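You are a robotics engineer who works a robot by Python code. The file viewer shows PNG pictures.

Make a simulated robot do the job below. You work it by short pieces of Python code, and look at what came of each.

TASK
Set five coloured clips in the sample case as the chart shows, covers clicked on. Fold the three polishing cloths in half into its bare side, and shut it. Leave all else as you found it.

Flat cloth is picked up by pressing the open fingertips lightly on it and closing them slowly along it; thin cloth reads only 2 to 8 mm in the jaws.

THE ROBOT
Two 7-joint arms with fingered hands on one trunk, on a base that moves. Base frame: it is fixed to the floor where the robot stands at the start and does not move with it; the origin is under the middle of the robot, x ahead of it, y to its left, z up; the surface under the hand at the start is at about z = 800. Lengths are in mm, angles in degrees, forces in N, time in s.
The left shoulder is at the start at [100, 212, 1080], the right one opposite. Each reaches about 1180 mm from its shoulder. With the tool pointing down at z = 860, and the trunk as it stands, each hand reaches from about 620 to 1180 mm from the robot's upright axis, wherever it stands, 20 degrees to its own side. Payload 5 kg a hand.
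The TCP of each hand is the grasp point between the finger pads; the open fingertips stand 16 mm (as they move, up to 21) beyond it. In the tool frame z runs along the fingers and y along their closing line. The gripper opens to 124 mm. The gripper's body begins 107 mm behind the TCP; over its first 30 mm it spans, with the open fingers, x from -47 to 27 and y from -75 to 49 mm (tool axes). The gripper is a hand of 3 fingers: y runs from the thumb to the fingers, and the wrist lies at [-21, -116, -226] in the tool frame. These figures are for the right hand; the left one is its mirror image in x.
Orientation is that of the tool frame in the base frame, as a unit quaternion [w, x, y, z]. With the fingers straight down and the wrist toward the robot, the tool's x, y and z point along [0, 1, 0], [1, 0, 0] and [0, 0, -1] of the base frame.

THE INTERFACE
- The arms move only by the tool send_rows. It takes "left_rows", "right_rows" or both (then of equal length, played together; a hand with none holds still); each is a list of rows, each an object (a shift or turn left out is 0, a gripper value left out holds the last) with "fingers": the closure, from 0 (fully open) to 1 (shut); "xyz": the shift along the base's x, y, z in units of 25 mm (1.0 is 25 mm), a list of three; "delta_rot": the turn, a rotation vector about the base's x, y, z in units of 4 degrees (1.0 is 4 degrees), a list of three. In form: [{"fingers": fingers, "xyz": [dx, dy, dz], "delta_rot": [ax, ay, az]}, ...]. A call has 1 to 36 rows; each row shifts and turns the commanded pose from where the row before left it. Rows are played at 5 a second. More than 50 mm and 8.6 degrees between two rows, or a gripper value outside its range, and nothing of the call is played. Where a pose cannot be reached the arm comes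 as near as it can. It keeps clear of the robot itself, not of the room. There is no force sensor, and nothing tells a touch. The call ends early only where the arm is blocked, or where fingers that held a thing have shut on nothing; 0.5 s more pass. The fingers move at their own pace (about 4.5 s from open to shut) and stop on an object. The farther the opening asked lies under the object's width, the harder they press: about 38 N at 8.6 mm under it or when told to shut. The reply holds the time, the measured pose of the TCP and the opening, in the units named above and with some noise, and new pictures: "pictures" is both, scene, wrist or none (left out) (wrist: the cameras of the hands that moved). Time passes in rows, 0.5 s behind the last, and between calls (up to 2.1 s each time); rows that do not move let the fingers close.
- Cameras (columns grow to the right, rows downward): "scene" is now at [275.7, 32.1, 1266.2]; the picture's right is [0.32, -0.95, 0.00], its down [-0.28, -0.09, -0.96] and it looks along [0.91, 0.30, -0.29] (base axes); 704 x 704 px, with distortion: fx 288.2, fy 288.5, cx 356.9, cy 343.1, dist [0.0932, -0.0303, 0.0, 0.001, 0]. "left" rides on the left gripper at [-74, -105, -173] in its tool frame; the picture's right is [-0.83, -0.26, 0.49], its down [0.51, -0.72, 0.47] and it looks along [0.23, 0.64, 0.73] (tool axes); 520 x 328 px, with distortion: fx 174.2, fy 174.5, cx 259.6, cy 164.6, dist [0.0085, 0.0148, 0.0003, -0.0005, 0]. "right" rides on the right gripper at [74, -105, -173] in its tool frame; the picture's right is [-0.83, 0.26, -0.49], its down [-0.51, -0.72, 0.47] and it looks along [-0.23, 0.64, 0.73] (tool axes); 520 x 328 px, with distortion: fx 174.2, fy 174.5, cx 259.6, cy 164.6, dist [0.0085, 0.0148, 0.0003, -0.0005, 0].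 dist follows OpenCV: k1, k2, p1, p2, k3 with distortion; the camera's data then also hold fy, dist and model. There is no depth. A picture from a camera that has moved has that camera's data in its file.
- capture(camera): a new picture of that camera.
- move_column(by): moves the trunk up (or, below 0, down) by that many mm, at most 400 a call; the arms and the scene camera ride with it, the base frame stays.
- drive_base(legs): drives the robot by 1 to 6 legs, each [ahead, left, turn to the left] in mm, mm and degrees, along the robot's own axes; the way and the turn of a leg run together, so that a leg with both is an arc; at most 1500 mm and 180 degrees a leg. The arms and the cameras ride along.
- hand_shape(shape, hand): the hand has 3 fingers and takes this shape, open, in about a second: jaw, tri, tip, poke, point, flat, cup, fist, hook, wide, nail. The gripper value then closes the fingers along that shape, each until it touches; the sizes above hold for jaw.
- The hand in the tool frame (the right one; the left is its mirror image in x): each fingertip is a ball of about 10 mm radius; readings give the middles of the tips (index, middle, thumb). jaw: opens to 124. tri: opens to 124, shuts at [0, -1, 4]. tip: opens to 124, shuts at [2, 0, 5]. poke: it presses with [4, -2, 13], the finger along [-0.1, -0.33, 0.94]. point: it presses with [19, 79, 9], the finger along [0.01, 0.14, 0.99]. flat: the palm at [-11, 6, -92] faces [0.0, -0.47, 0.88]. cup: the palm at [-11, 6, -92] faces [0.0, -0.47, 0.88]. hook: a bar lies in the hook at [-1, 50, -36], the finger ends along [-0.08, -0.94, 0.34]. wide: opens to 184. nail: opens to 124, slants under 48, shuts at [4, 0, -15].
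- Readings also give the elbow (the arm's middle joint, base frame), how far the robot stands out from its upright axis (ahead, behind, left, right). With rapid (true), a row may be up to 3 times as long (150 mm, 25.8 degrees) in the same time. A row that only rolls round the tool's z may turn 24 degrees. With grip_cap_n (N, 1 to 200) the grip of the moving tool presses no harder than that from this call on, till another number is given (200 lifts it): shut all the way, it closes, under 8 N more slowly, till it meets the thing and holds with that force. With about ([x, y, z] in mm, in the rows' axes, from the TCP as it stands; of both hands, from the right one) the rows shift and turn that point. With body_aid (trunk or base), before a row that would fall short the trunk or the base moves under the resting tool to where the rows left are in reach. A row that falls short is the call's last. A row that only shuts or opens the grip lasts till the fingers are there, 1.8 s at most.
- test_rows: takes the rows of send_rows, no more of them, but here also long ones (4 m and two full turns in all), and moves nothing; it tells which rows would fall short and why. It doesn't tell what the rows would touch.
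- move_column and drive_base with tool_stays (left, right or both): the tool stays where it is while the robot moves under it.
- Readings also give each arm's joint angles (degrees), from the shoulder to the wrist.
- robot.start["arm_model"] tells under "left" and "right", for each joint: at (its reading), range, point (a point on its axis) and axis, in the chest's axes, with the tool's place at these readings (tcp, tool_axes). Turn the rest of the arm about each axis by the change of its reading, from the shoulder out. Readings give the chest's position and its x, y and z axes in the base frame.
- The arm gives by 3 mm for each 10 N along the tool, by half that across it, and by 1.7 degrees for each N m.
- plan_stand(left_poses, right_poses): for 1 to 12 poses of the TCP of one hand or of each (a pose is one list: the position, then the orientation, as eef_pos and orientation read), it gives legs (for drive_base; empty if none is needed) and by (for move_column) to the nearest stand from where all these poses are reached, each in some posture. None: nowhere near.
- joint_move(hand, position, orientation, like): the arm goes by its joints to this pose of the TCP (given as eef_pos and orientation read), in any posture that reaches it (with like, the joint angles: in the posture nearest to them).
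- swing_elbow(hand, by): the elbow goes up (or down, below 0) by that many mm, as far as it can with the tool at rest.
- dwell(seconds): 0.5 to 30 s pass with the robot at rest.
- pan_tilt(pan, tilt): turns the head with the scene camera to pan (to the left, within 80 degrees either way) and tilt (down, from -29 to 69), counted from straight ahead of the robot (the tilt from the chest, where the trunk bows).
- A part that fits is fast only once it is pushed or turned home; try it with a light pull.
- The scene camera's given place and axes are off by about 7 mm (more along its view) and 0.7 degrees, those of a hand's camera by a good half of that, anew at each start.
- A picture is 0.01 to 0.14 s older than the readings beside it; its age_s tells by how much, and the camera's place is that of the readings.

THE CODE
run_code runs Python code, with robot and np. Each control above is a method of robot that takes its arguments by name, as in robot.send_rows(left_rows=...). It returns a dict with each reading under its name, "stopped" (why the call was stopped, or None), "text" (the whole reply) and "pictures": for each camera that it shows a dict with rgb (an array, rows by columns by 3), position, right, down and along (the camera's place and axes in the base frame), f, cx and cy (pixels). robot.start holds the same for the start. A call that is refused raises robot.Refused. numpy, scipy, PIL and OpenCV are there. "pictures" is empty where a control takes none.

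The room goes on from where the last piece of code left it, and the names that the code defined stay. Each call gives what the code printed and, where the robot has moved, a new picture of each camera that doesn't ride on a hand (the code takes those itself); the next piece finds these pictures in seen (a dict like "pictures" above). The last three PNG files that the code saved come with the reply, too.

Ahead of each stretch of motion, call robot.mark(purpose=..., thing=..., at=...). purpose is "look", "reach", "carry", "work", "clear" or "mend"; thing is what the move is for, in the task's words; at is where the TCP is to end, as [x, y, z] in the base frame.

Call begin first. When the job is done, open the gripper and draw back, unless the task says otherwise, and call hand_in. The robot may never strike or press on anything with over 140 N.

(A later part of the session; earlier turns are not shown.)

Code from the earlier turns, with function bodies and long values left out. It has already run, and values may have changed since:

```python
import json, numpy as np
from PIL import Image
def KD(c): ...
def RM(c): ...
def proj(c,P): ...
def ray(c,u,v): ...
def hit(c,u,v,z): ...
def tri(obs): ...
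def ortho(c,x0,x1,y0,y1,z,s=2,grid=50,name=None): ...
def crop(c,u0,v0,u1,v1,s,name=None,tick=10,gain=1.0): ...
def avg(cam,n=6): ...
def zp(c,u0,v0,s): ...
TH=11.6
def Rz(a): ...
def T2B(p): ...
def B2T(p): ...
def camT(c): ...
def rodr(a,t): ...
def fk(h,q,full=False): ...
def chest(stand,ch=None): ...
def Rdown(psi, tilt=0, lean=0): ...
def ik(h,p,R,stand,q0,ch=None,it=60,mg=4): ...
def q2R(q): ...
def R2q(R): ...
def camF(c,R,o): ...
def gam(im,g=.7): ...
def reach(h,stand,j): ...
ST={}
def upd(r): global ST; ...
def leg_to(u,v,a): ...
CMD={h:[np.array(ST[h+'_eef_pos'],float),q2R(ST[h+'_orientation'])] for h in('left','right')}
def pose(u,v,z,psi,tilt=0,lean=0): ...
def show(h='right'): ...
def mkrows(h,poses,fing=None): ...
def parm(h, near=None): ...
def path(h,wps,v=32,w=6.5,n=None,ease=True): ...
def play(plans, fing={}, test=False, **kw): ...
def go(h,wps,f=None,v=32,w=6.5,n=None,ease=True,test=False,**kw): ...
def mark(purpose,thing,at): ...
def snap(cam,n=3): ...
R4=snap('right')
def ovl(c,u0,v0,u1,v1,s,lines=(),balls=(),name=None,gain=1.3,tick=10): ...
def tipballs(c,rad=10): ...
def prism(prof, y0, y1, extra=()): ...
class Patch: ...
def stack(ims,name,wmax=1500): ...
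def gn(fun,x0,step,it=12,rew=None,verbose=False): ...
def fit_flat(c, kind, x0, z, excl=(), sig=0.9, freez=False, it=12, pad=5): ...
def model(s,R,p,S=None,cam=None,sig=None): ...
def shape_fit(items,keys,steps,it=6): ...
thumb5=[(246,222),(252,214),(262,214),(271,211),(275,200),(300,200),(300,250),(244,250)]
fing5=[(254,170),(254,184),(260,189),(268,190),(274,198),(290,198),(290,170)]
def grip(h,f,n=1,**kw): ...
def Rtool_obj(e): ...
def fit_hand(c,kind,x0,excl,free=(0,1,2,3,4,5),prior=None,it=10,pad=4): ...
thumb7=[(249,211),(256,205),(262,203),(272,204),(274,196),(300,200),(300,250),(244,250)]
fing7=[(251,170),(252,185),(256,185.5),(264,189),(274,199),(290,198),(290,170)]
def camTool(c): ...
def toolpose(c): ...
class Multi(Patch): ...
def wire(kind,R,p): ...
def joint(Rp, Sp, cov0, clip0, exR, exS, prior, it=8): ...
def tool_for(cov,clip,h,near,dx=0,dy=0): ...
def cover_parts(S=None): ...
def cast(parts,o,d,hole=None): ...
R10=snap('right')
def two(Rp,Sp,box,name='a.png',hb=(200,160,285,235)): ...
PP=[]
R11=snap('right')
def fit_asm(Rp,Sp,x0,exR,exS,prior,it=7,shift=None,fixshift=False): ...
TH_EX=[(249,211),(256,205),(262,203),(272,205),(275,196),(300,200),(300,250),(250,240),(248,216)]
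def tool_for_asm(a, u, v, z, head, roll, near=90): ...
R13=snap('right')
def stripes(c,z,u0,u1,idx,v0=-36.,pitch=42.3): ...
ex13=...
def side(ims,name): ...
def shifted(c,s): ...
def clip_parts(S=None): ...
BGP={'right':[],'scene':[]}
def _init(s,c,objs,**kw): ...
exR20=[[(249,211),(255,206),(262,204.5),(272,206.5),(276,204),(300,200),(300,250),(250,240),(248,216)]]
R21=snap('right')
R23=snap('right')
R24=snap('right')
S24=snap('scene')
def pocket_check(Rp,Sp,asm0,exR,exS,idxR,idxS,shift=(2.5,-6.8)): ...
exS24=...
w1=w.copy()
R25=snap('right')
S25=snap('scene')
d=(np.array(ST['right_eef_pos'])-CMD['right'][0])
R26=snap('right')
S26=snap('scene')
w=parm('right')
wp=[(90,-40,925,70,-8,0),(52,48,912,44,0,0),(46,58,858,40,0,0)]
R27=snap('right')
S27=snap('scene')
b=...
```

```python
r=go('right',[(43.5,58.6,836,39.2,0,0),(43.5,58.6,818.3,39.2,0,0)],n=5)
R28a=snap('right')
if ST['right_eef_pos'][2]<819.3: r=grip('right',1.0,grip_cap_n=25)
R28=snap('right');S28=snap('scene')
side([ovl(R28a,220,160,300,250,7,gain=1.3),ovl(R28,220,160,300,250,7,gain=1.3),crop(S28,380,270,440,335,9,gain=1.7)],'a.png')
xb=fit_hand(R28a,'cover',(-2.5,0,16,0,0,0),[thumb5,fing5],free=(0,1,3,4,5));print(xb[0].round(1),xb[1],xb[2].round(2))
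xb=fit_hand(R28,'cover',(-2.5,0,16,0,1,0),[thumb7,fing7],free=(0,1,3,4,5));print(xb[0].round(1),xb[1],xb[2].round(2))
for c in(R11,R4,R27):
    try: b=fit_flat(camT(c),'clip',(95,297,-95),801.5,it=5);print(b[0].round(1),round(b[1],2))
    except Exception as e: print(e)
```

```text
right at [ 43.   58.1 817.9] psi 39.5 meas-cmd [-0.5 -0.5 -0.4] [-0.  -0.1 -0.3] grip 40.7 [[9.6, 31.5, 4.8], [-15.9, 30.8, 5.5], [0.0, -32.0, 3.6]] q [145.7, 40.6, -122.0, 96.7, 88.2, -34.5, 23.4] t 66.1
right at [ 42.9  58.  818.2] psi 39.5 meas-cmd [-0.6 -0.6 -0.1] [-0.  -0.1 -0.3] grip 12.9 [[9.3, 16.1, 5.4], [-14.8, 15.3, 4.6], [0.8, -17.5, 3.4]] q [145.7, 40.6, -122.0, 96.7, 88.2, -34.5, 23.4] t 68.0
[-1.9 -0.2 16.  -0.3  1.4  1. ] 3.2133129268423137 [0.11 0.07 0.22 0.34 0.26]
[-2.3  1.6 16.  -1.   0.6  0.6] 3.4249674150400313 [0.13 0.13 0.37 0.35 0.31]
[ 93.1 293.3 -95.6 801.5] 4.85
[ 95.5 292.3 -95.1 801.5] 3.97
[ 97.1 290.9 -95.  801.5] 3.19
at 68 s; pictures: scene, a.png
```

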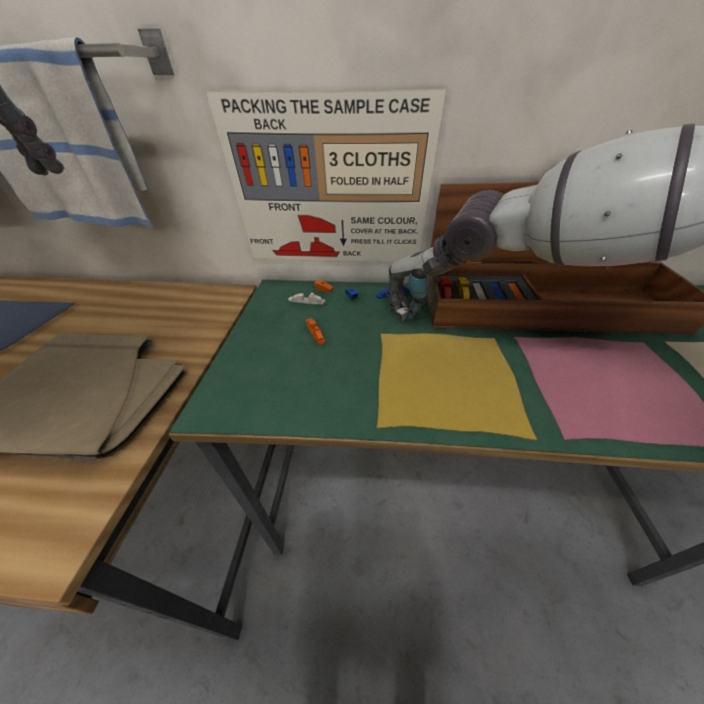

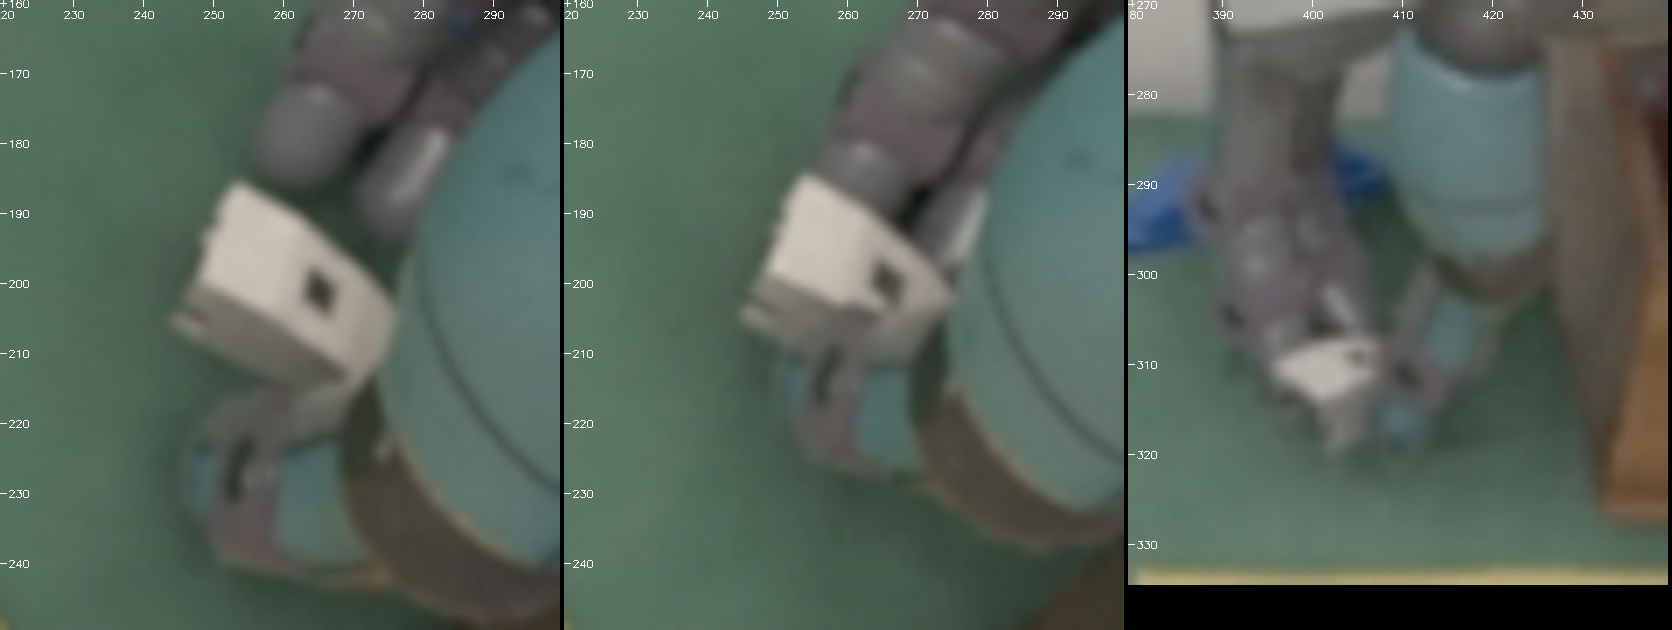

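```python
cov=(-2.3,1.6,16,-0.5,0.8,-1)
w=tool_for(cov,(96,292,801.5,-95.2),33,0);print(w.round(1))
wp=[(43,64,848,38,0,0),(70,190,872,15,0,0),w]
go('right',wp,test=True)
mark('carry','white cover',(w[0],w[1],824))
r=go('right',wp)
R29=snap('right');S29=snap('scene')
side([ovl(R29,195,160,290,240,9,gain=1.3),crop(S29,275,260,345,320,12,gain=1.5)],'a.png')
```

```text
[ 9.450e+01  2.946e+02  8.505e+02 -4.200e+00 -5.000e-01 -8.000e-01]
11 rows: every row is in reach
right fingertips at the last pose, as now bent (base frame): [[764.0, 783.0, 846.0], [767.0, 759.0, 846.0], [732.0, 770.0, 847.0]]
right at [ 93.1 294.7 850.1] psi -4.1 meas-cmd [-1.4  0.1 -0.4] [-0.1 -0.  -0.1] grip 12.2 [[9.3, 16.1, 5.4], [-14.8, 15.3, 4.6], [0.8, -17.5, 3.4]] q [142.1, 8.4, -114.9, 77.3, 71.3, -64.6, 84.9] t 70.7
at 71 s; pictures: scene, a.png
```

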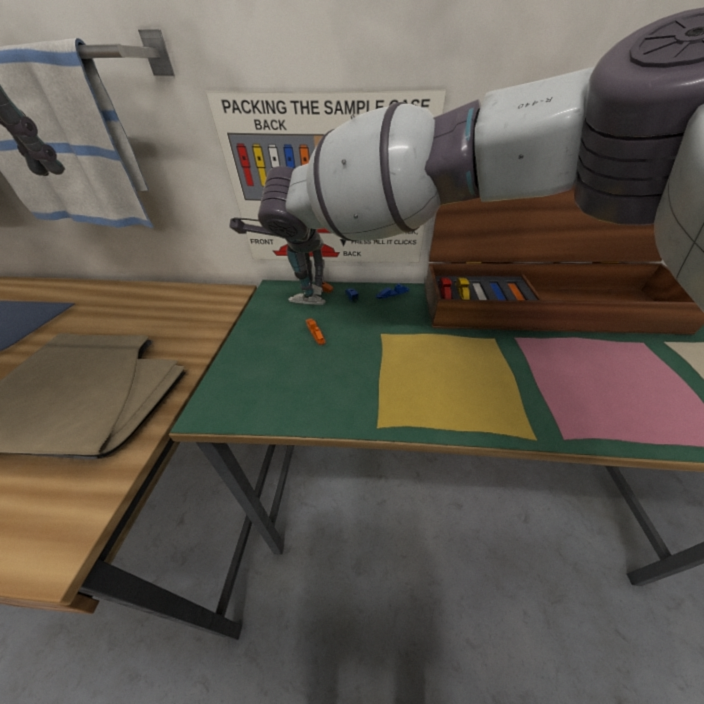

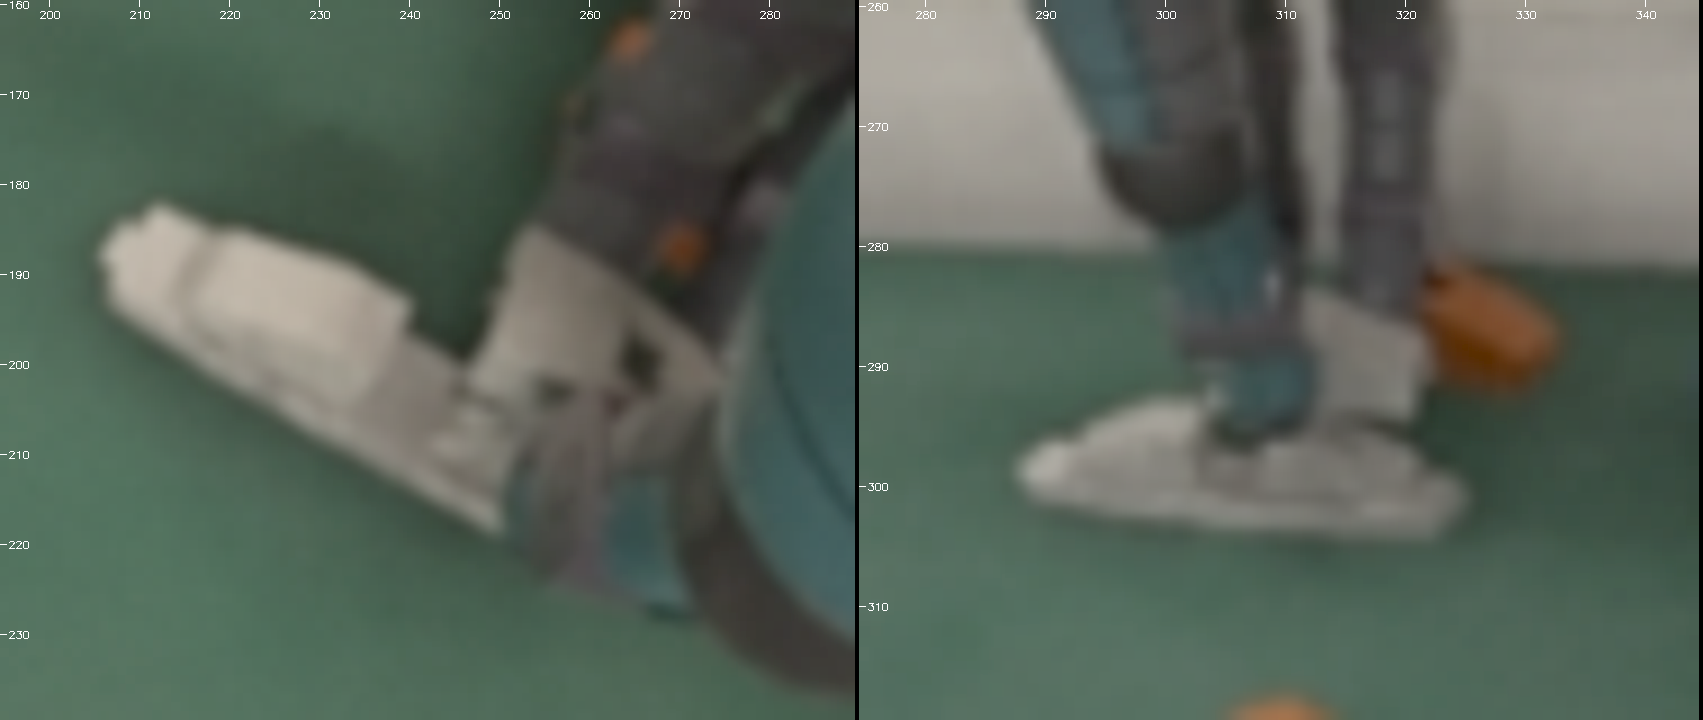

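```python
FB=[[(251,189),(252.5,184),(255,178),(268,183),(265,191),(262,195)],[(268,197),(272,190),(280,188),(280,210),(270,206)]]
BGP['right']=FB;BGP['scene']=[[(312,278),(323,278),(322,289),(312,285)]]
exR29=[[(250,210),(254,204),(260,201),(266,204.5),(274,202),(276,198),(300,198),(300,250),(250,240),(250,216)],[(266,183),(274,183),(274,191),(266,191)]]
exS29=[[(298,270),(312,270),(312,285),(313,293),(310,296.5),(304,297),(303,291),(298,289)],[(321,278),(335,278),(335,294),(323,293)]]
SHIFT=[4,-7]
x29,a,b=joint(R29,S29,(-2.3,1.6,16,-0.5,0.8,0.6),(95,293,801.5,-95),exR29,exS29,{2:(16,.3),3:(-.5,2),4:(1,2),5:(0.6,2)})
stack([a.view(7),b.view(10)],'a.png')
BGP['right']=[]
for z in(799,802,805):
    q=fit_flat(camT(R29),'clip',(95,293,-95),z,excl=[[(243,200),(247,196),(250,183),(300,183),(300,240),(250,240),(250,216),(243,208)]],it=5);print(q[0].round(1),round(q[1],2))
```

```text
cover in tool [-2.6  1.3 15.8 -1.  -2.2  1.5] clip [ 95.5 292.  805.5 -95.1] scene shift [  5.2 -11.8] rms 3.39 sd [0.3 0.3 0.3 1.1 0.6 0.5 0.1 0.1 0.2 0.1 0.2 0.1]
cover in clip axes [ 0.3 -1.  29. ] [-0.4 -3.   2.5] hole [-0.6 -1.  45.9]
[ 98.8 290.9 -95.3 799. ] 2.97
[ 97.1 291.5 -95.4 802. ] 2.82
[ 95.7 291.9 -95.2 805. ] 2.71
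at 71 s; pictures: a.png
```

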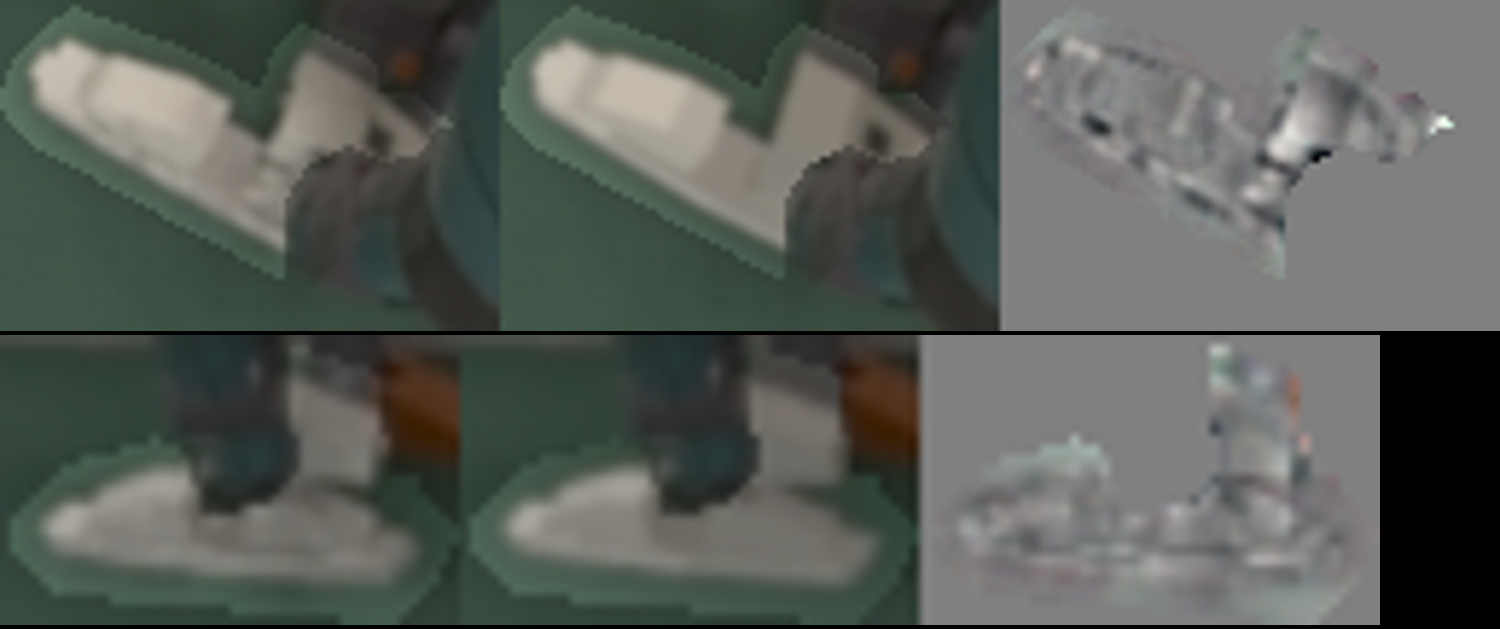

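```python
cov=(-2.5,1.4,15.9,-0.7,-0.5,-0.4);clp=(96.0,291.9,804.5,-95.2)
off=np.r_[(B2T(CMD['right'][0])-B2T(toolpose(R29)[0]))[:2],0,0,0,0];print(off.round(1))
w0=tool_for(cov,clp,25,0)+off;w=tool_for(cov,clp,9,0)+off;print(w.round(1))
mark('work','white cover',(w[0],w[1],826))
r=play({'right':np.array([w0+(w-w0)*k/4 for k in range(5)])})
R30=snap('right');S30=snap('scene')
side([ovl(R30,195,160,290,240,9,gain=1.3),crop(S30,275,260,345,320,12,gain=1.5)],'a.png')
```

```text
[ 1.3 -0.   0.   0.   0.   0. ]
[ 9.590e+01  2.944e+02  8.294e+02 -4.800e+00 -7.000e-01  5.000e-01]
right at [ 95.4 293.6 829.3] psi -4.6 meas-cmd [-0.5 -0.7 -0.1] [ 0.2 -0.4 -0.2] grip 11.4 [[9.3, 16.1, 5.4], [-16.0, 15.9, 5.5], [0.8, -17.5, 3.4]] q [140.4, 8.7, -115.0, 77.3, 69.6, -63.6, 86.5] t 72.0
at 72 s; pictures: scene, a.png
```

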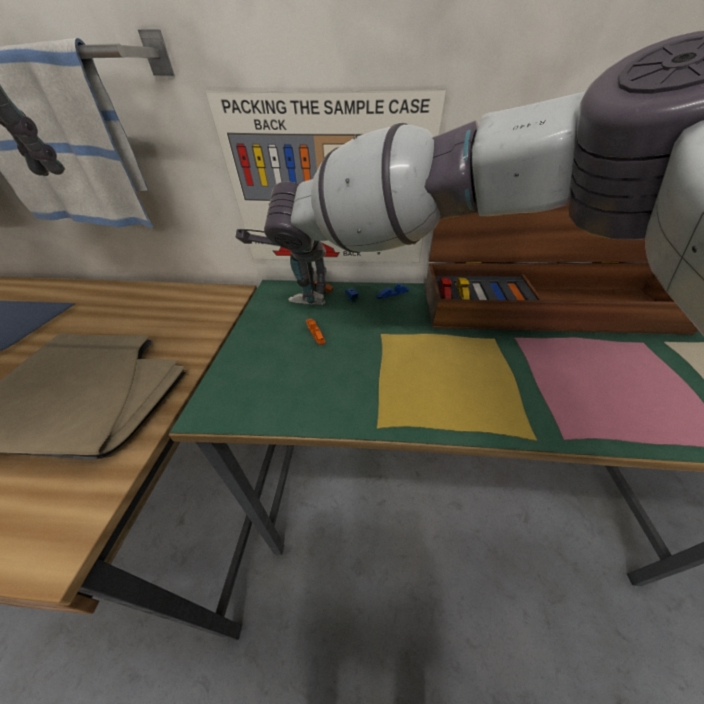

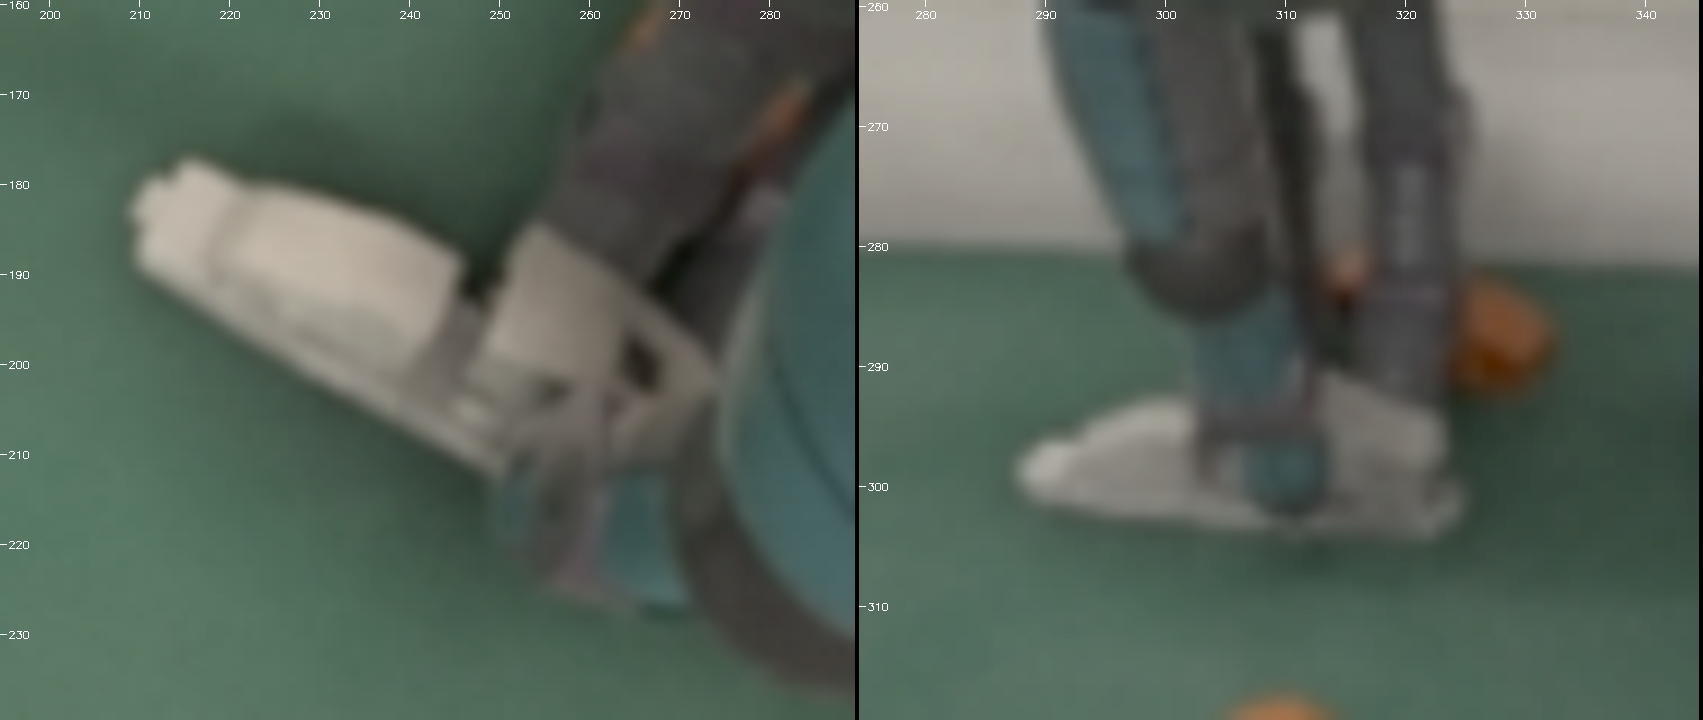

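```python
BGP['right']=FB;BGP['scene']=[[(312,283),(323,283),(323,295),(312,292)]]
exR30=[exR29[0]]
exS30=[[(298,270),(313,270),(313,291),(314,299),(312,304),(307,303),(305,297),(302,296),(302,291)],[(323,278),(335,278),(335,294),(324,294)]]
SHIFT=[5,-9]
x30,a,b=joint(R30,S30,(-2.5,1.4,15.9,-0.7,0,1),(96.5,291.8,803,-95.2),exR30,exS30,{2:(16,.3),3:(-.5,2),4:(.5,2),5:(1,2)})
stack([a.view(7),b.view(10)],'a.png')
BGP['right']=[];BGP['scene']=[]
for z in(799,802,805):
    q=fit_flat(camT(R30),'clip',(95,293,-95),z,excl=[[(245,194),(249,190),(250,183),(300,183),(300,240),(250,240),(250,212),(244,204)]],it=5);print(q[0].round(1),round(q[1],2))
```

```text
cover in tool [-1.5  1.8 16.4  0.1  3.7  5. ] clip [ 96.4 292.1 804.3 -94.5] scene shift [  5.1 -11.2] rms 3.43 sd [0.2 0.2 0.2 0.7 0.5 0.6 0.1 0.1 0.2 0.1 0.2 0.1]
cover in clip axes [0.  0.8 8.5] [0.6 3.8 4.9] hole [ 1.2  0.7 25.4]
[ 99.2 291.2 -94.8 799. ] 3.2
[ 97.6 291.7 -94.7 802. ] 3.09
[ 96.  292.3 -94.5 805. ] 3.06
at 72 s; pictures: a.png
```

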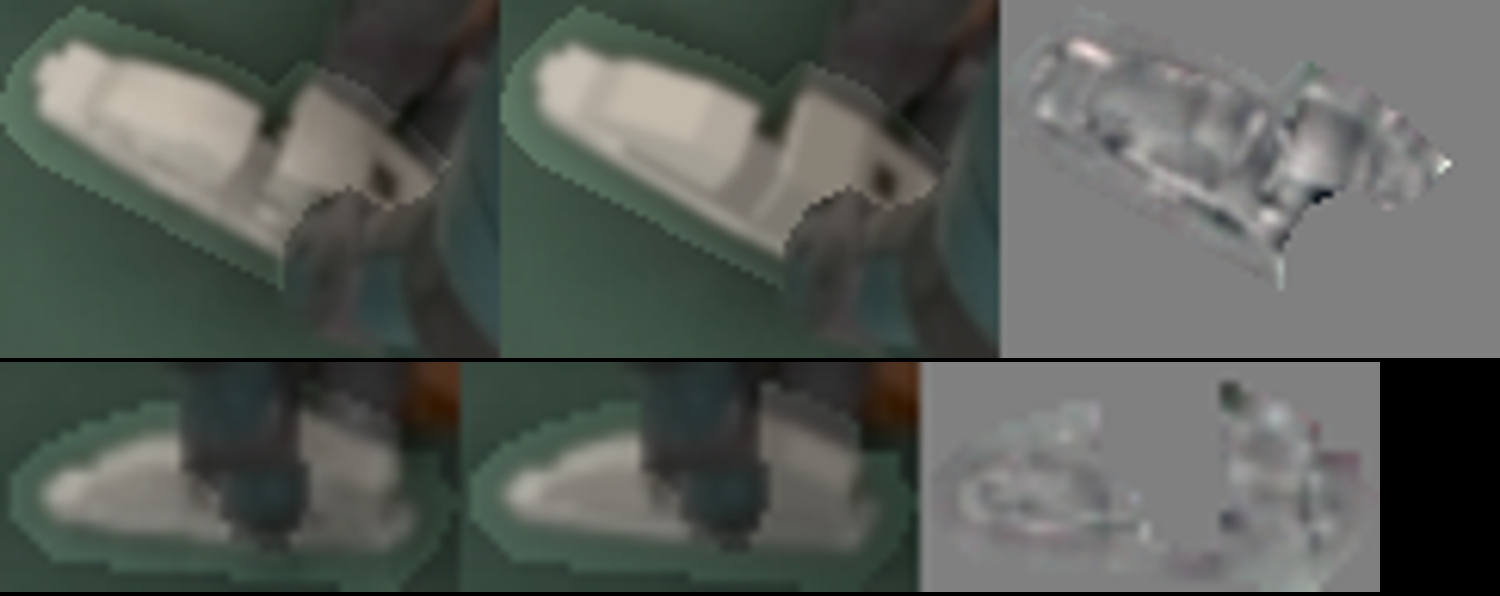

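```python
w=parm('right');w[2]-=5;w[0]+=0.4;w[1]+=0.4
r=go('right',[w],n=2,ease=False)
R31=snap('right');S31=snap('scene')
side([ovl(R31,195,160,290,240,9,gain=1.3),crop(S31,275,260,345,320,12,gain=1.5)],'a.png')
```

```text
right at [ 95.5 293.4 826.3] psi -4.6 meas-cmd [-0.7 -1.4  1.9] [ 0.1 -0.3 -0.2] grip 11.4 [[9.3, 16.1, 5.4], [-16.7, 15.4, 5.0], [-0.4, -16.9, 4.1]] q [140.1, 8.6, -115.1, 77.1, 69.3, -63.4, 86.5] t 72.7
at 73 s; pictures: scene, a.png
```

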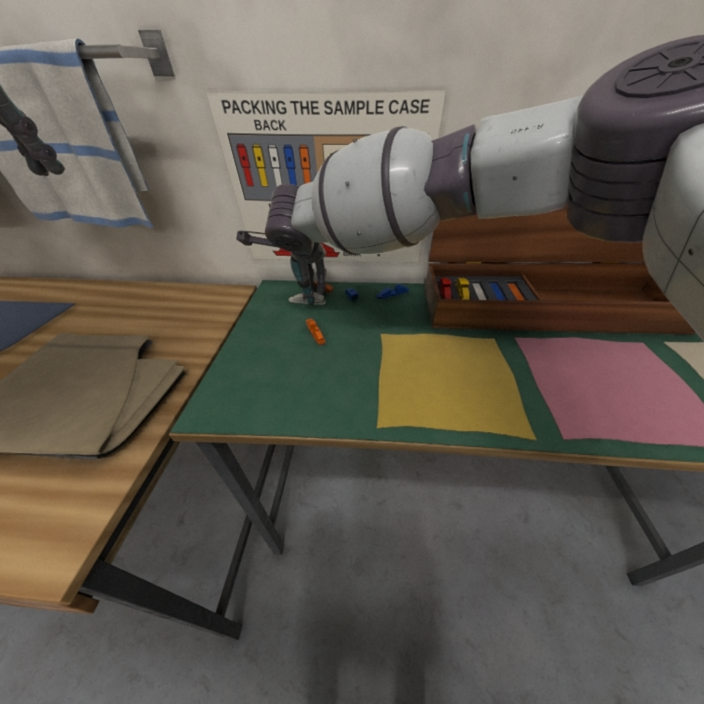

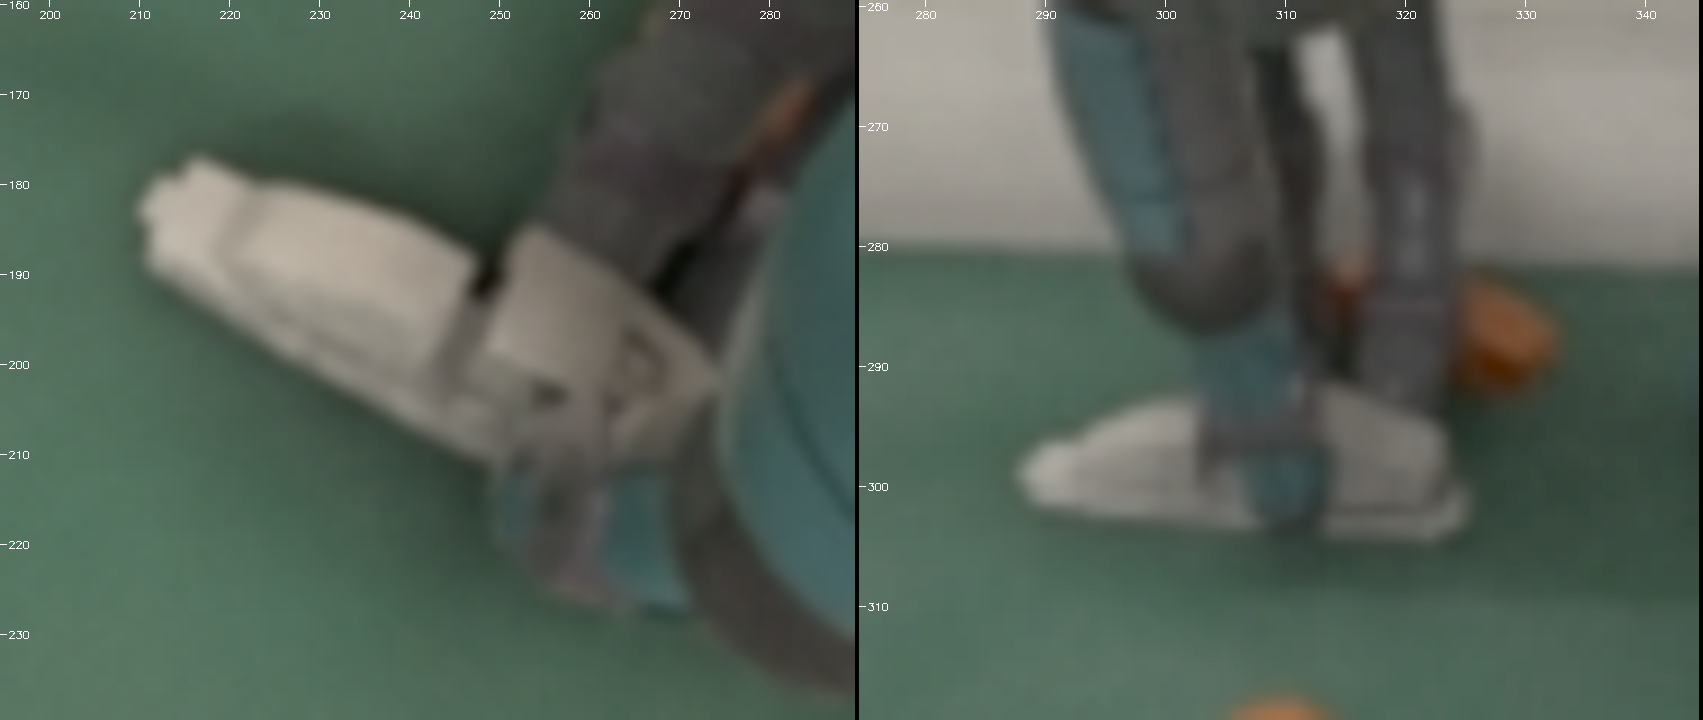

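```python
w=parm('right');w[2]=808.7
r=go('right',[w],n=3,ease=False)
R32=snap('right');S32=snap('scene')
w1=w.copy();w1[2]=826;w2=w.copy();w2[2]=868;w2[3]+=4;w2[0]-=4;w2[1]-=4
r=go('right',[w1,w2],n=5)
R33=snap('right');S33=snap('scene')
side([ovl(R32,195,160,290,240,8,gain=1.3),ovl(R33,195,160,290,240,8,gain=1.3)],'b.png')
BGP['right']=FB
xa,a,b=fit_asm(R33,None,(-2.5,1.4,22,0,0.5,0),exR30,None,{2:(22,.3),3:(-.5,1.5),4:(0,.7)})
stack([a.view(7)],'a.png')
```

```text
right at [ 95.7 294.1 824.2] psi -4.6 meas-cmd [-0.6 -0.7 15.5] [-0.4  0.  -0.2] grip 11.8 [[9.3, 16.1, 5.4], [-16.7, 15.4, 5.0], [-0.4, -16.6, 3.9]] q [140.2, 8.4, -115.8, 77.0, 69.1, -62.7, 87.2] t 73.6
right at [ 91.8 290.5 869.2] psi -0.7 meas-cmd [-0.5 -0.3  1.2] [-0.1 -0.2 -0.1] grip 11.4 [[9.3, 16.1, 5.4], [-16.7, 15.4, 5.0], [0.4, -17.1, 3.9]] q [143.6, 10.3, -114.5, 79.2, 72.2, -62.3, 82.0] t 75.2
assembly in tool [-2.3  2.2 22.2  1.8 -1.   0.2] scene shift [ 5. -9.] rms 3.84 sd [ 0.1  0.1  0.2  0.4  0.3  0.2 11.5 11.5]
at 75 s; pictures: scene, b.png, a.png
```

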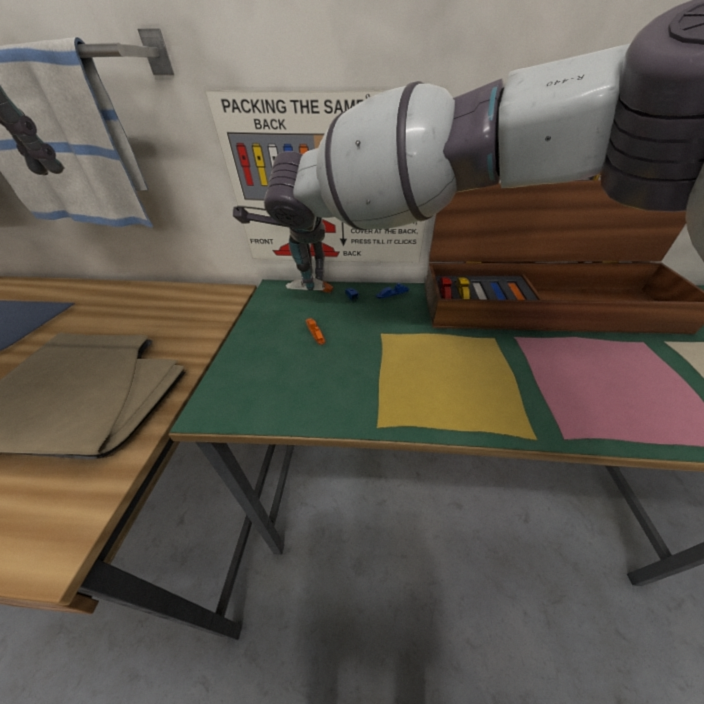

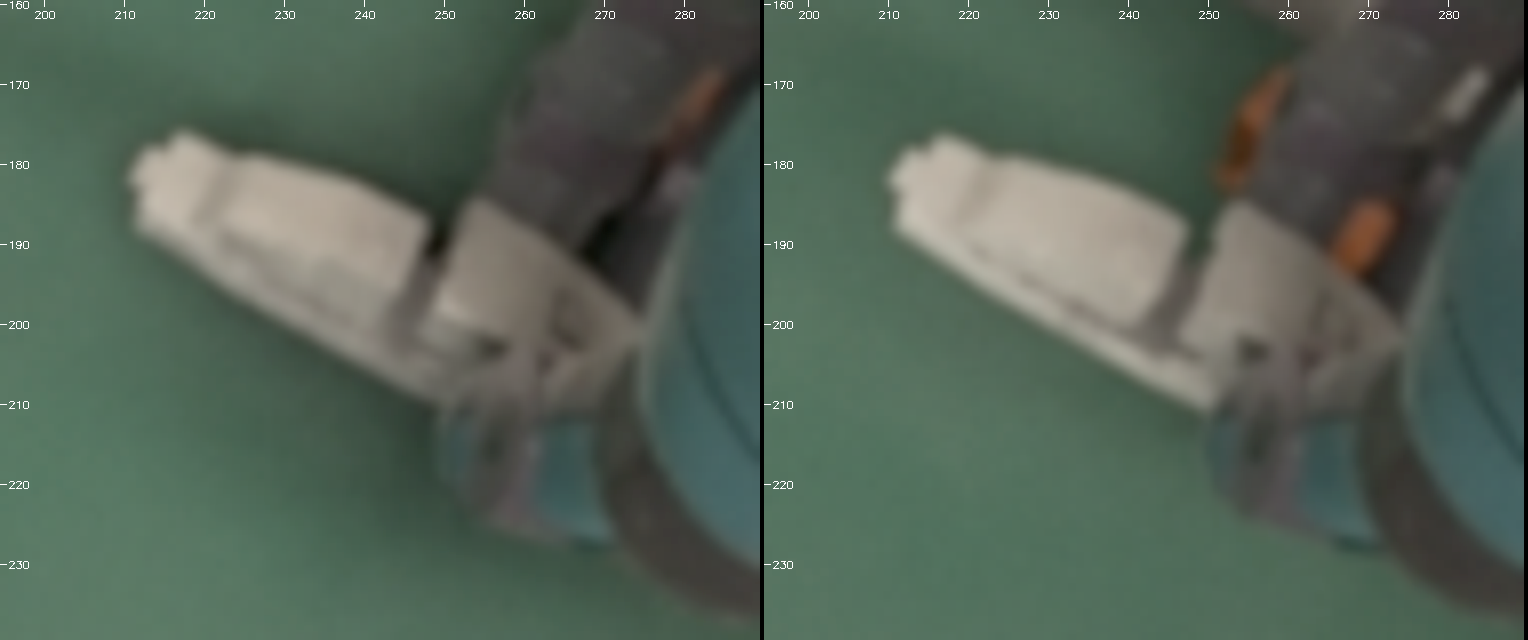

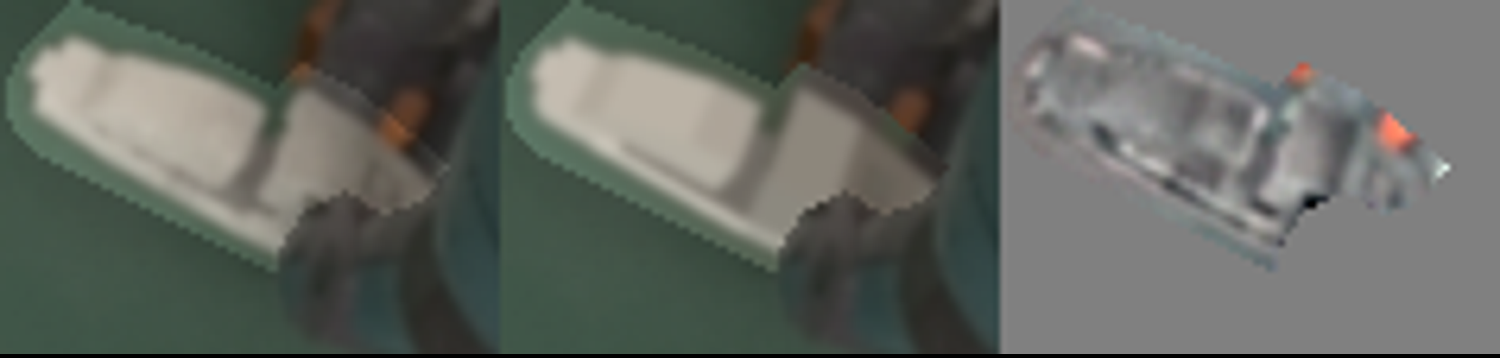

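```python
def seat(Rp,x0,ex):
    ct=camTool(Rp)
    def P_(x):
        R=Rtool_obj(x[3:6]);p=x[:3];return [(R,p+R@[0,0,x[6]]),(R,p)]
    x=np.r_[x0,6.];a=Multi(ct,[(k,)+q for k,q in zip(('cover','clip'),P_(x))],excl=ex,pad=3)
    f=lambda x:np.r_[a.model(P_(x)),(x[2]-x0[2])*30,(x[3]-x0[3])*8,(x[4]-x0[4])*8]
    x,e,sd=gn(f,x,[.3,.3,.4,1.2,.8,.6,.4],7,a.reweight);print(x.round(1),round(e,2),sd[-1].round(2))
BGP['right']=FB
seat(PP[0][0],(-3.6,0.9,22.3,0,1.5,-1.5),[TH_EX]);seat(PP[2][0],(-3.6,0.9,22.3,0,1,-1.5),[TH_EX]);seat(R10,(-3.6,0.9,22.3,0,1.5,-1.5),[TH_EX]);seat(R13,(-4.2,0.1,21.7,0,1,-1.7),ex13)
seat(R21,(-4,-0.7,23,0,0,7.5),exR20);seat(R23,(-5,-0.7,23,0,0,7.5),exR20)
seat(R31,(-2.3,2,22.2,0,0,0),exR30);seat(R32,(-2.3,2,22.2,0,0,0),exR30);seat(R33,(-2.3,2,22.2,0,0,0),exR30)
asm=(-2.4,1.9,22.2,0.5,-0.7,0.1)
w=tool_for_asm(asm,112.5,-120.5,856,0,15);w0=tool_for_asm(asm,106,-120,892,0,14);print(w.round(1))
wp=[(72,200,905,22,0,0),(62,0,935,68,-8,0),w0,w]
go('right',wp,test=True,w=7.5)
mark('carry','white clip with cover',(w[0],w[1],867))
r=go('right',wp,w=7.5)
R34=snap('right');S34=snap('scene')
side([crop(R34,185,140,295,250,8,gain=1.5),crop(S34,445,250,505,305,13,gain=1.5)],'a.png')
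```

```text
[-2.3  0.3 22.3  0.2  3.4 -1.4  6.3] 2.52 0.22
[-2.8  2.  22.4  0.9  3.6 -0.4  5.3] 2.46 0.23
[-2.5  0.2 22.5  0.   3.1 -0.9  6.4] 2.64 0.23
[-3.9 -0.3 21.4 -1.3  0.6 -2.1  5.1] 3.77 0.24
[-4.  -1.9 24.2 -2.1  0.2  7.6  7.6] 3.99 0.17
[-4.9 -0.6 23.1 -1.3 -0.3  8.1  4.9] 4.12 0.23
[-2.5  1.2 22.4  0.6 -0.6  0.6  6.8] 3.6 0.17
[-2.4  2.6 21.5  0.9 -0.3  0.9  5. ] 3.59 0.18
[-2.4  2.2 21.7  2.3 -1.8  0.1  4.8] 3.83 0.19
[ 1.104e+02 -1.279e+02  8.794e+02  8.990e+01 -1.450e+01  7.000e-01]
18 rows: every row is in reach
right fingertips at the last pose, as now bent (base frame): [[838.0, 376.0, 879.0], [862.0, 380.0, 879.0], [853.0, 346.0, 872.0]]
right at [ 109.7 -128.7  880.5] psi 89.7 meas-cmd [-0.7 -0.8  1.1] [-0.   0.1  0.1] grip 11.4 [[9.3, 16.1, 5.4], [-16.7, 15.4, 5.0], [0.4, -17.1, 3.9]] q [122.4, 43.2, -82.9, 52.5, 135.7, -81.7, -80.0] t 79.3
at 79 s; pictures: scene, a.png
```

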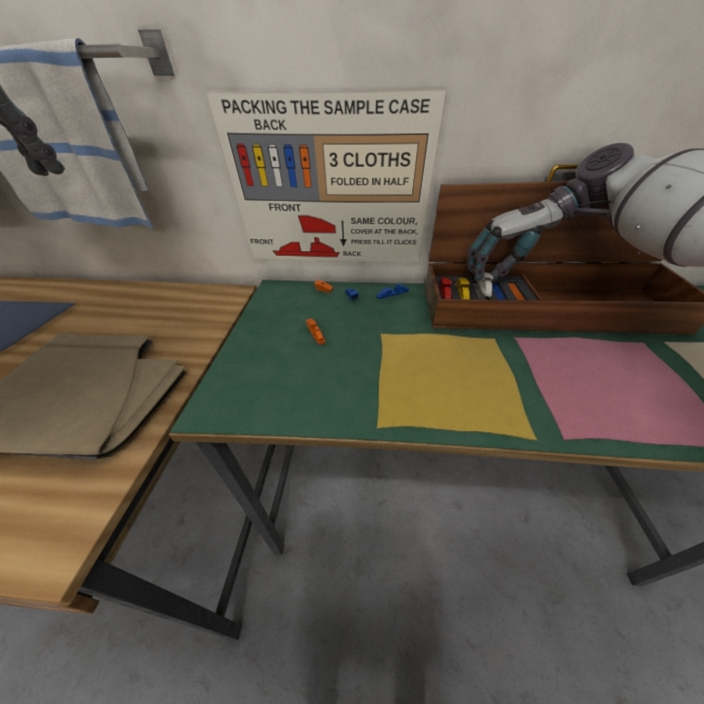

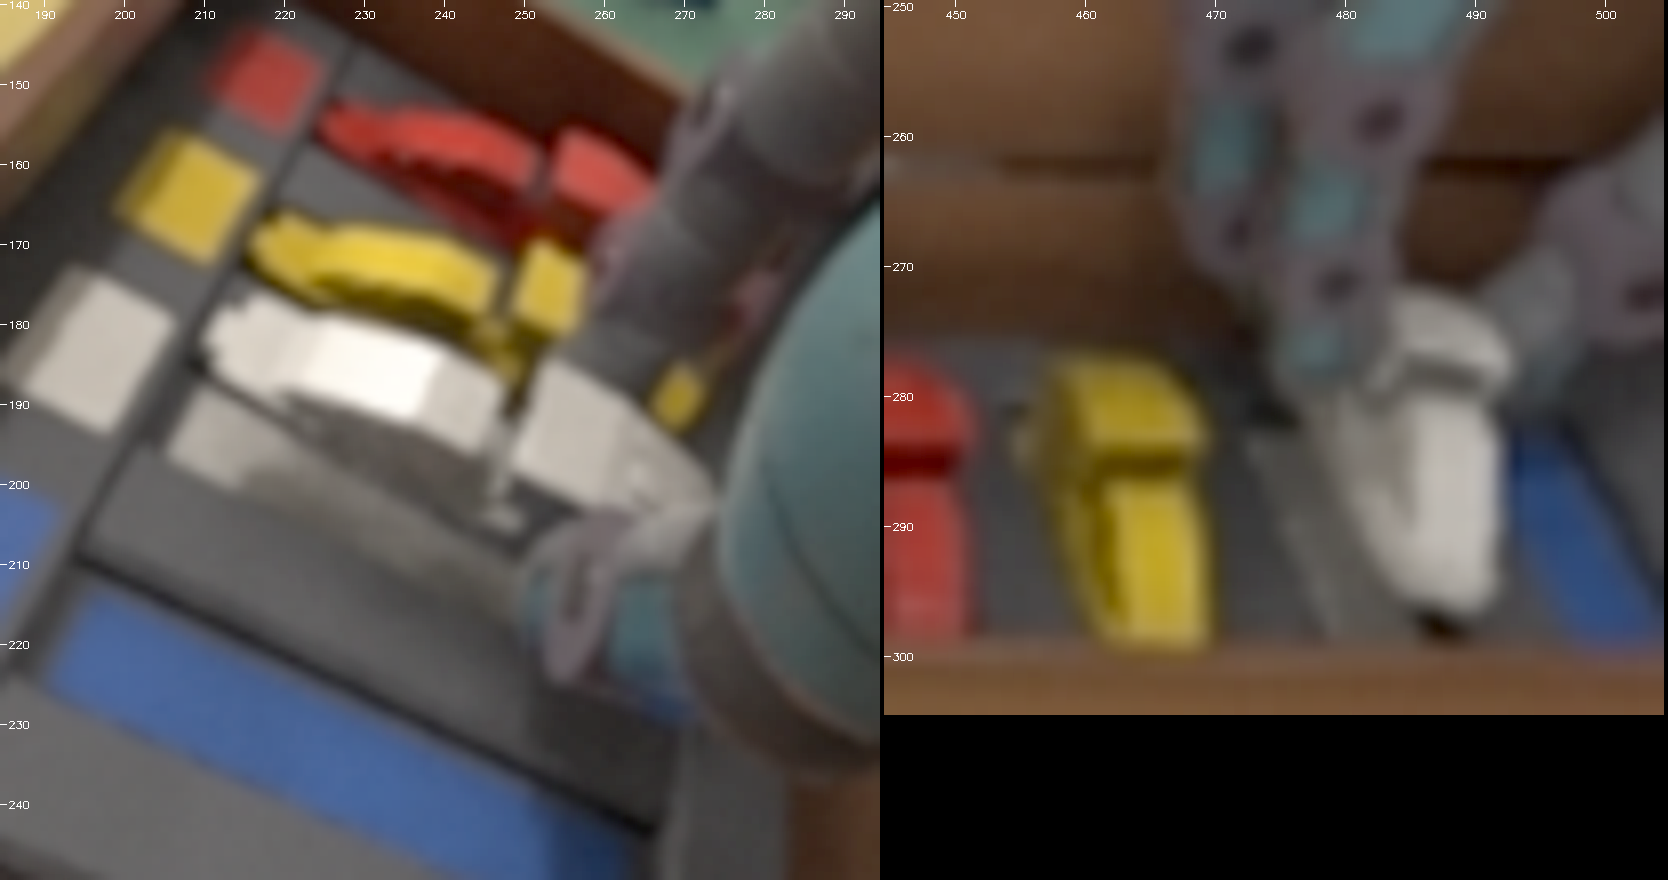

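```python
SEAT=5.0
BGP['right']=FB+[[(205,196),(210,188),(225,196),(250,210),(249,219),(225,207)],[(218,168),(248,172),(249,188),(238,184),(222,178)]]
BGP['scene']=[[(472,282),(480,282),(486,299),(478,299)]]
exS34=[[(465,260),(483,265),(483,277),(480,280),(470,281)],[(492.5,265),(492.5,280),(492.5,300),(510,300),(510,265)],[(465,298.5),(510,298.5),(510,310),(465,310)]]
xc=pocket_check(R34,S34,(-2.4,2.0,22,0.5,-0.7,0.1),exR30+[[(264,183),(274,183),(274,194),(266,194)]],exS34,(3,4),(3,4))
```

```text
assembly in tool [-2.9  1.3 21.5 -1.3 -0.8 -0.3] scene shift [ 1.5 -5.5] rms 4.57 sd [0.1 0.2 0.2 0.2 0.2 0.1 0.2 0.2]
840 hand [(-154.2, -170.2, -162.2), (-196.1, -212.1, -204.1)] scene [(-155.4, -171.4, -163.4), (-197.8, -214.4, -206.1)]
842 hand [(-155.4, -171.3, -163.4), (-196.8, -212.7, -204.8)] scene [(-153.9, -170.1, -162.0), (-196.1, -212.6, -204.3)]
844 hand [(-156.8, -172.3, -164.6), (-197.7, -213.3, -205.5)] scene [(-152.7, -168.6, -160.6), (-194.4, -210.7, -202.6)]
foot: low edge, centre line, post [array([  51.7, -128.4,  858.4]), array([ 140.7, -129.2,  858.3]), array([  51.8, -120.6,  860.2]), array([ 140.8, -121.4,  860.1]), array([ 112.8, -121.1,  860.1])]
at 79 s; pictures: a.png, b.png
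```

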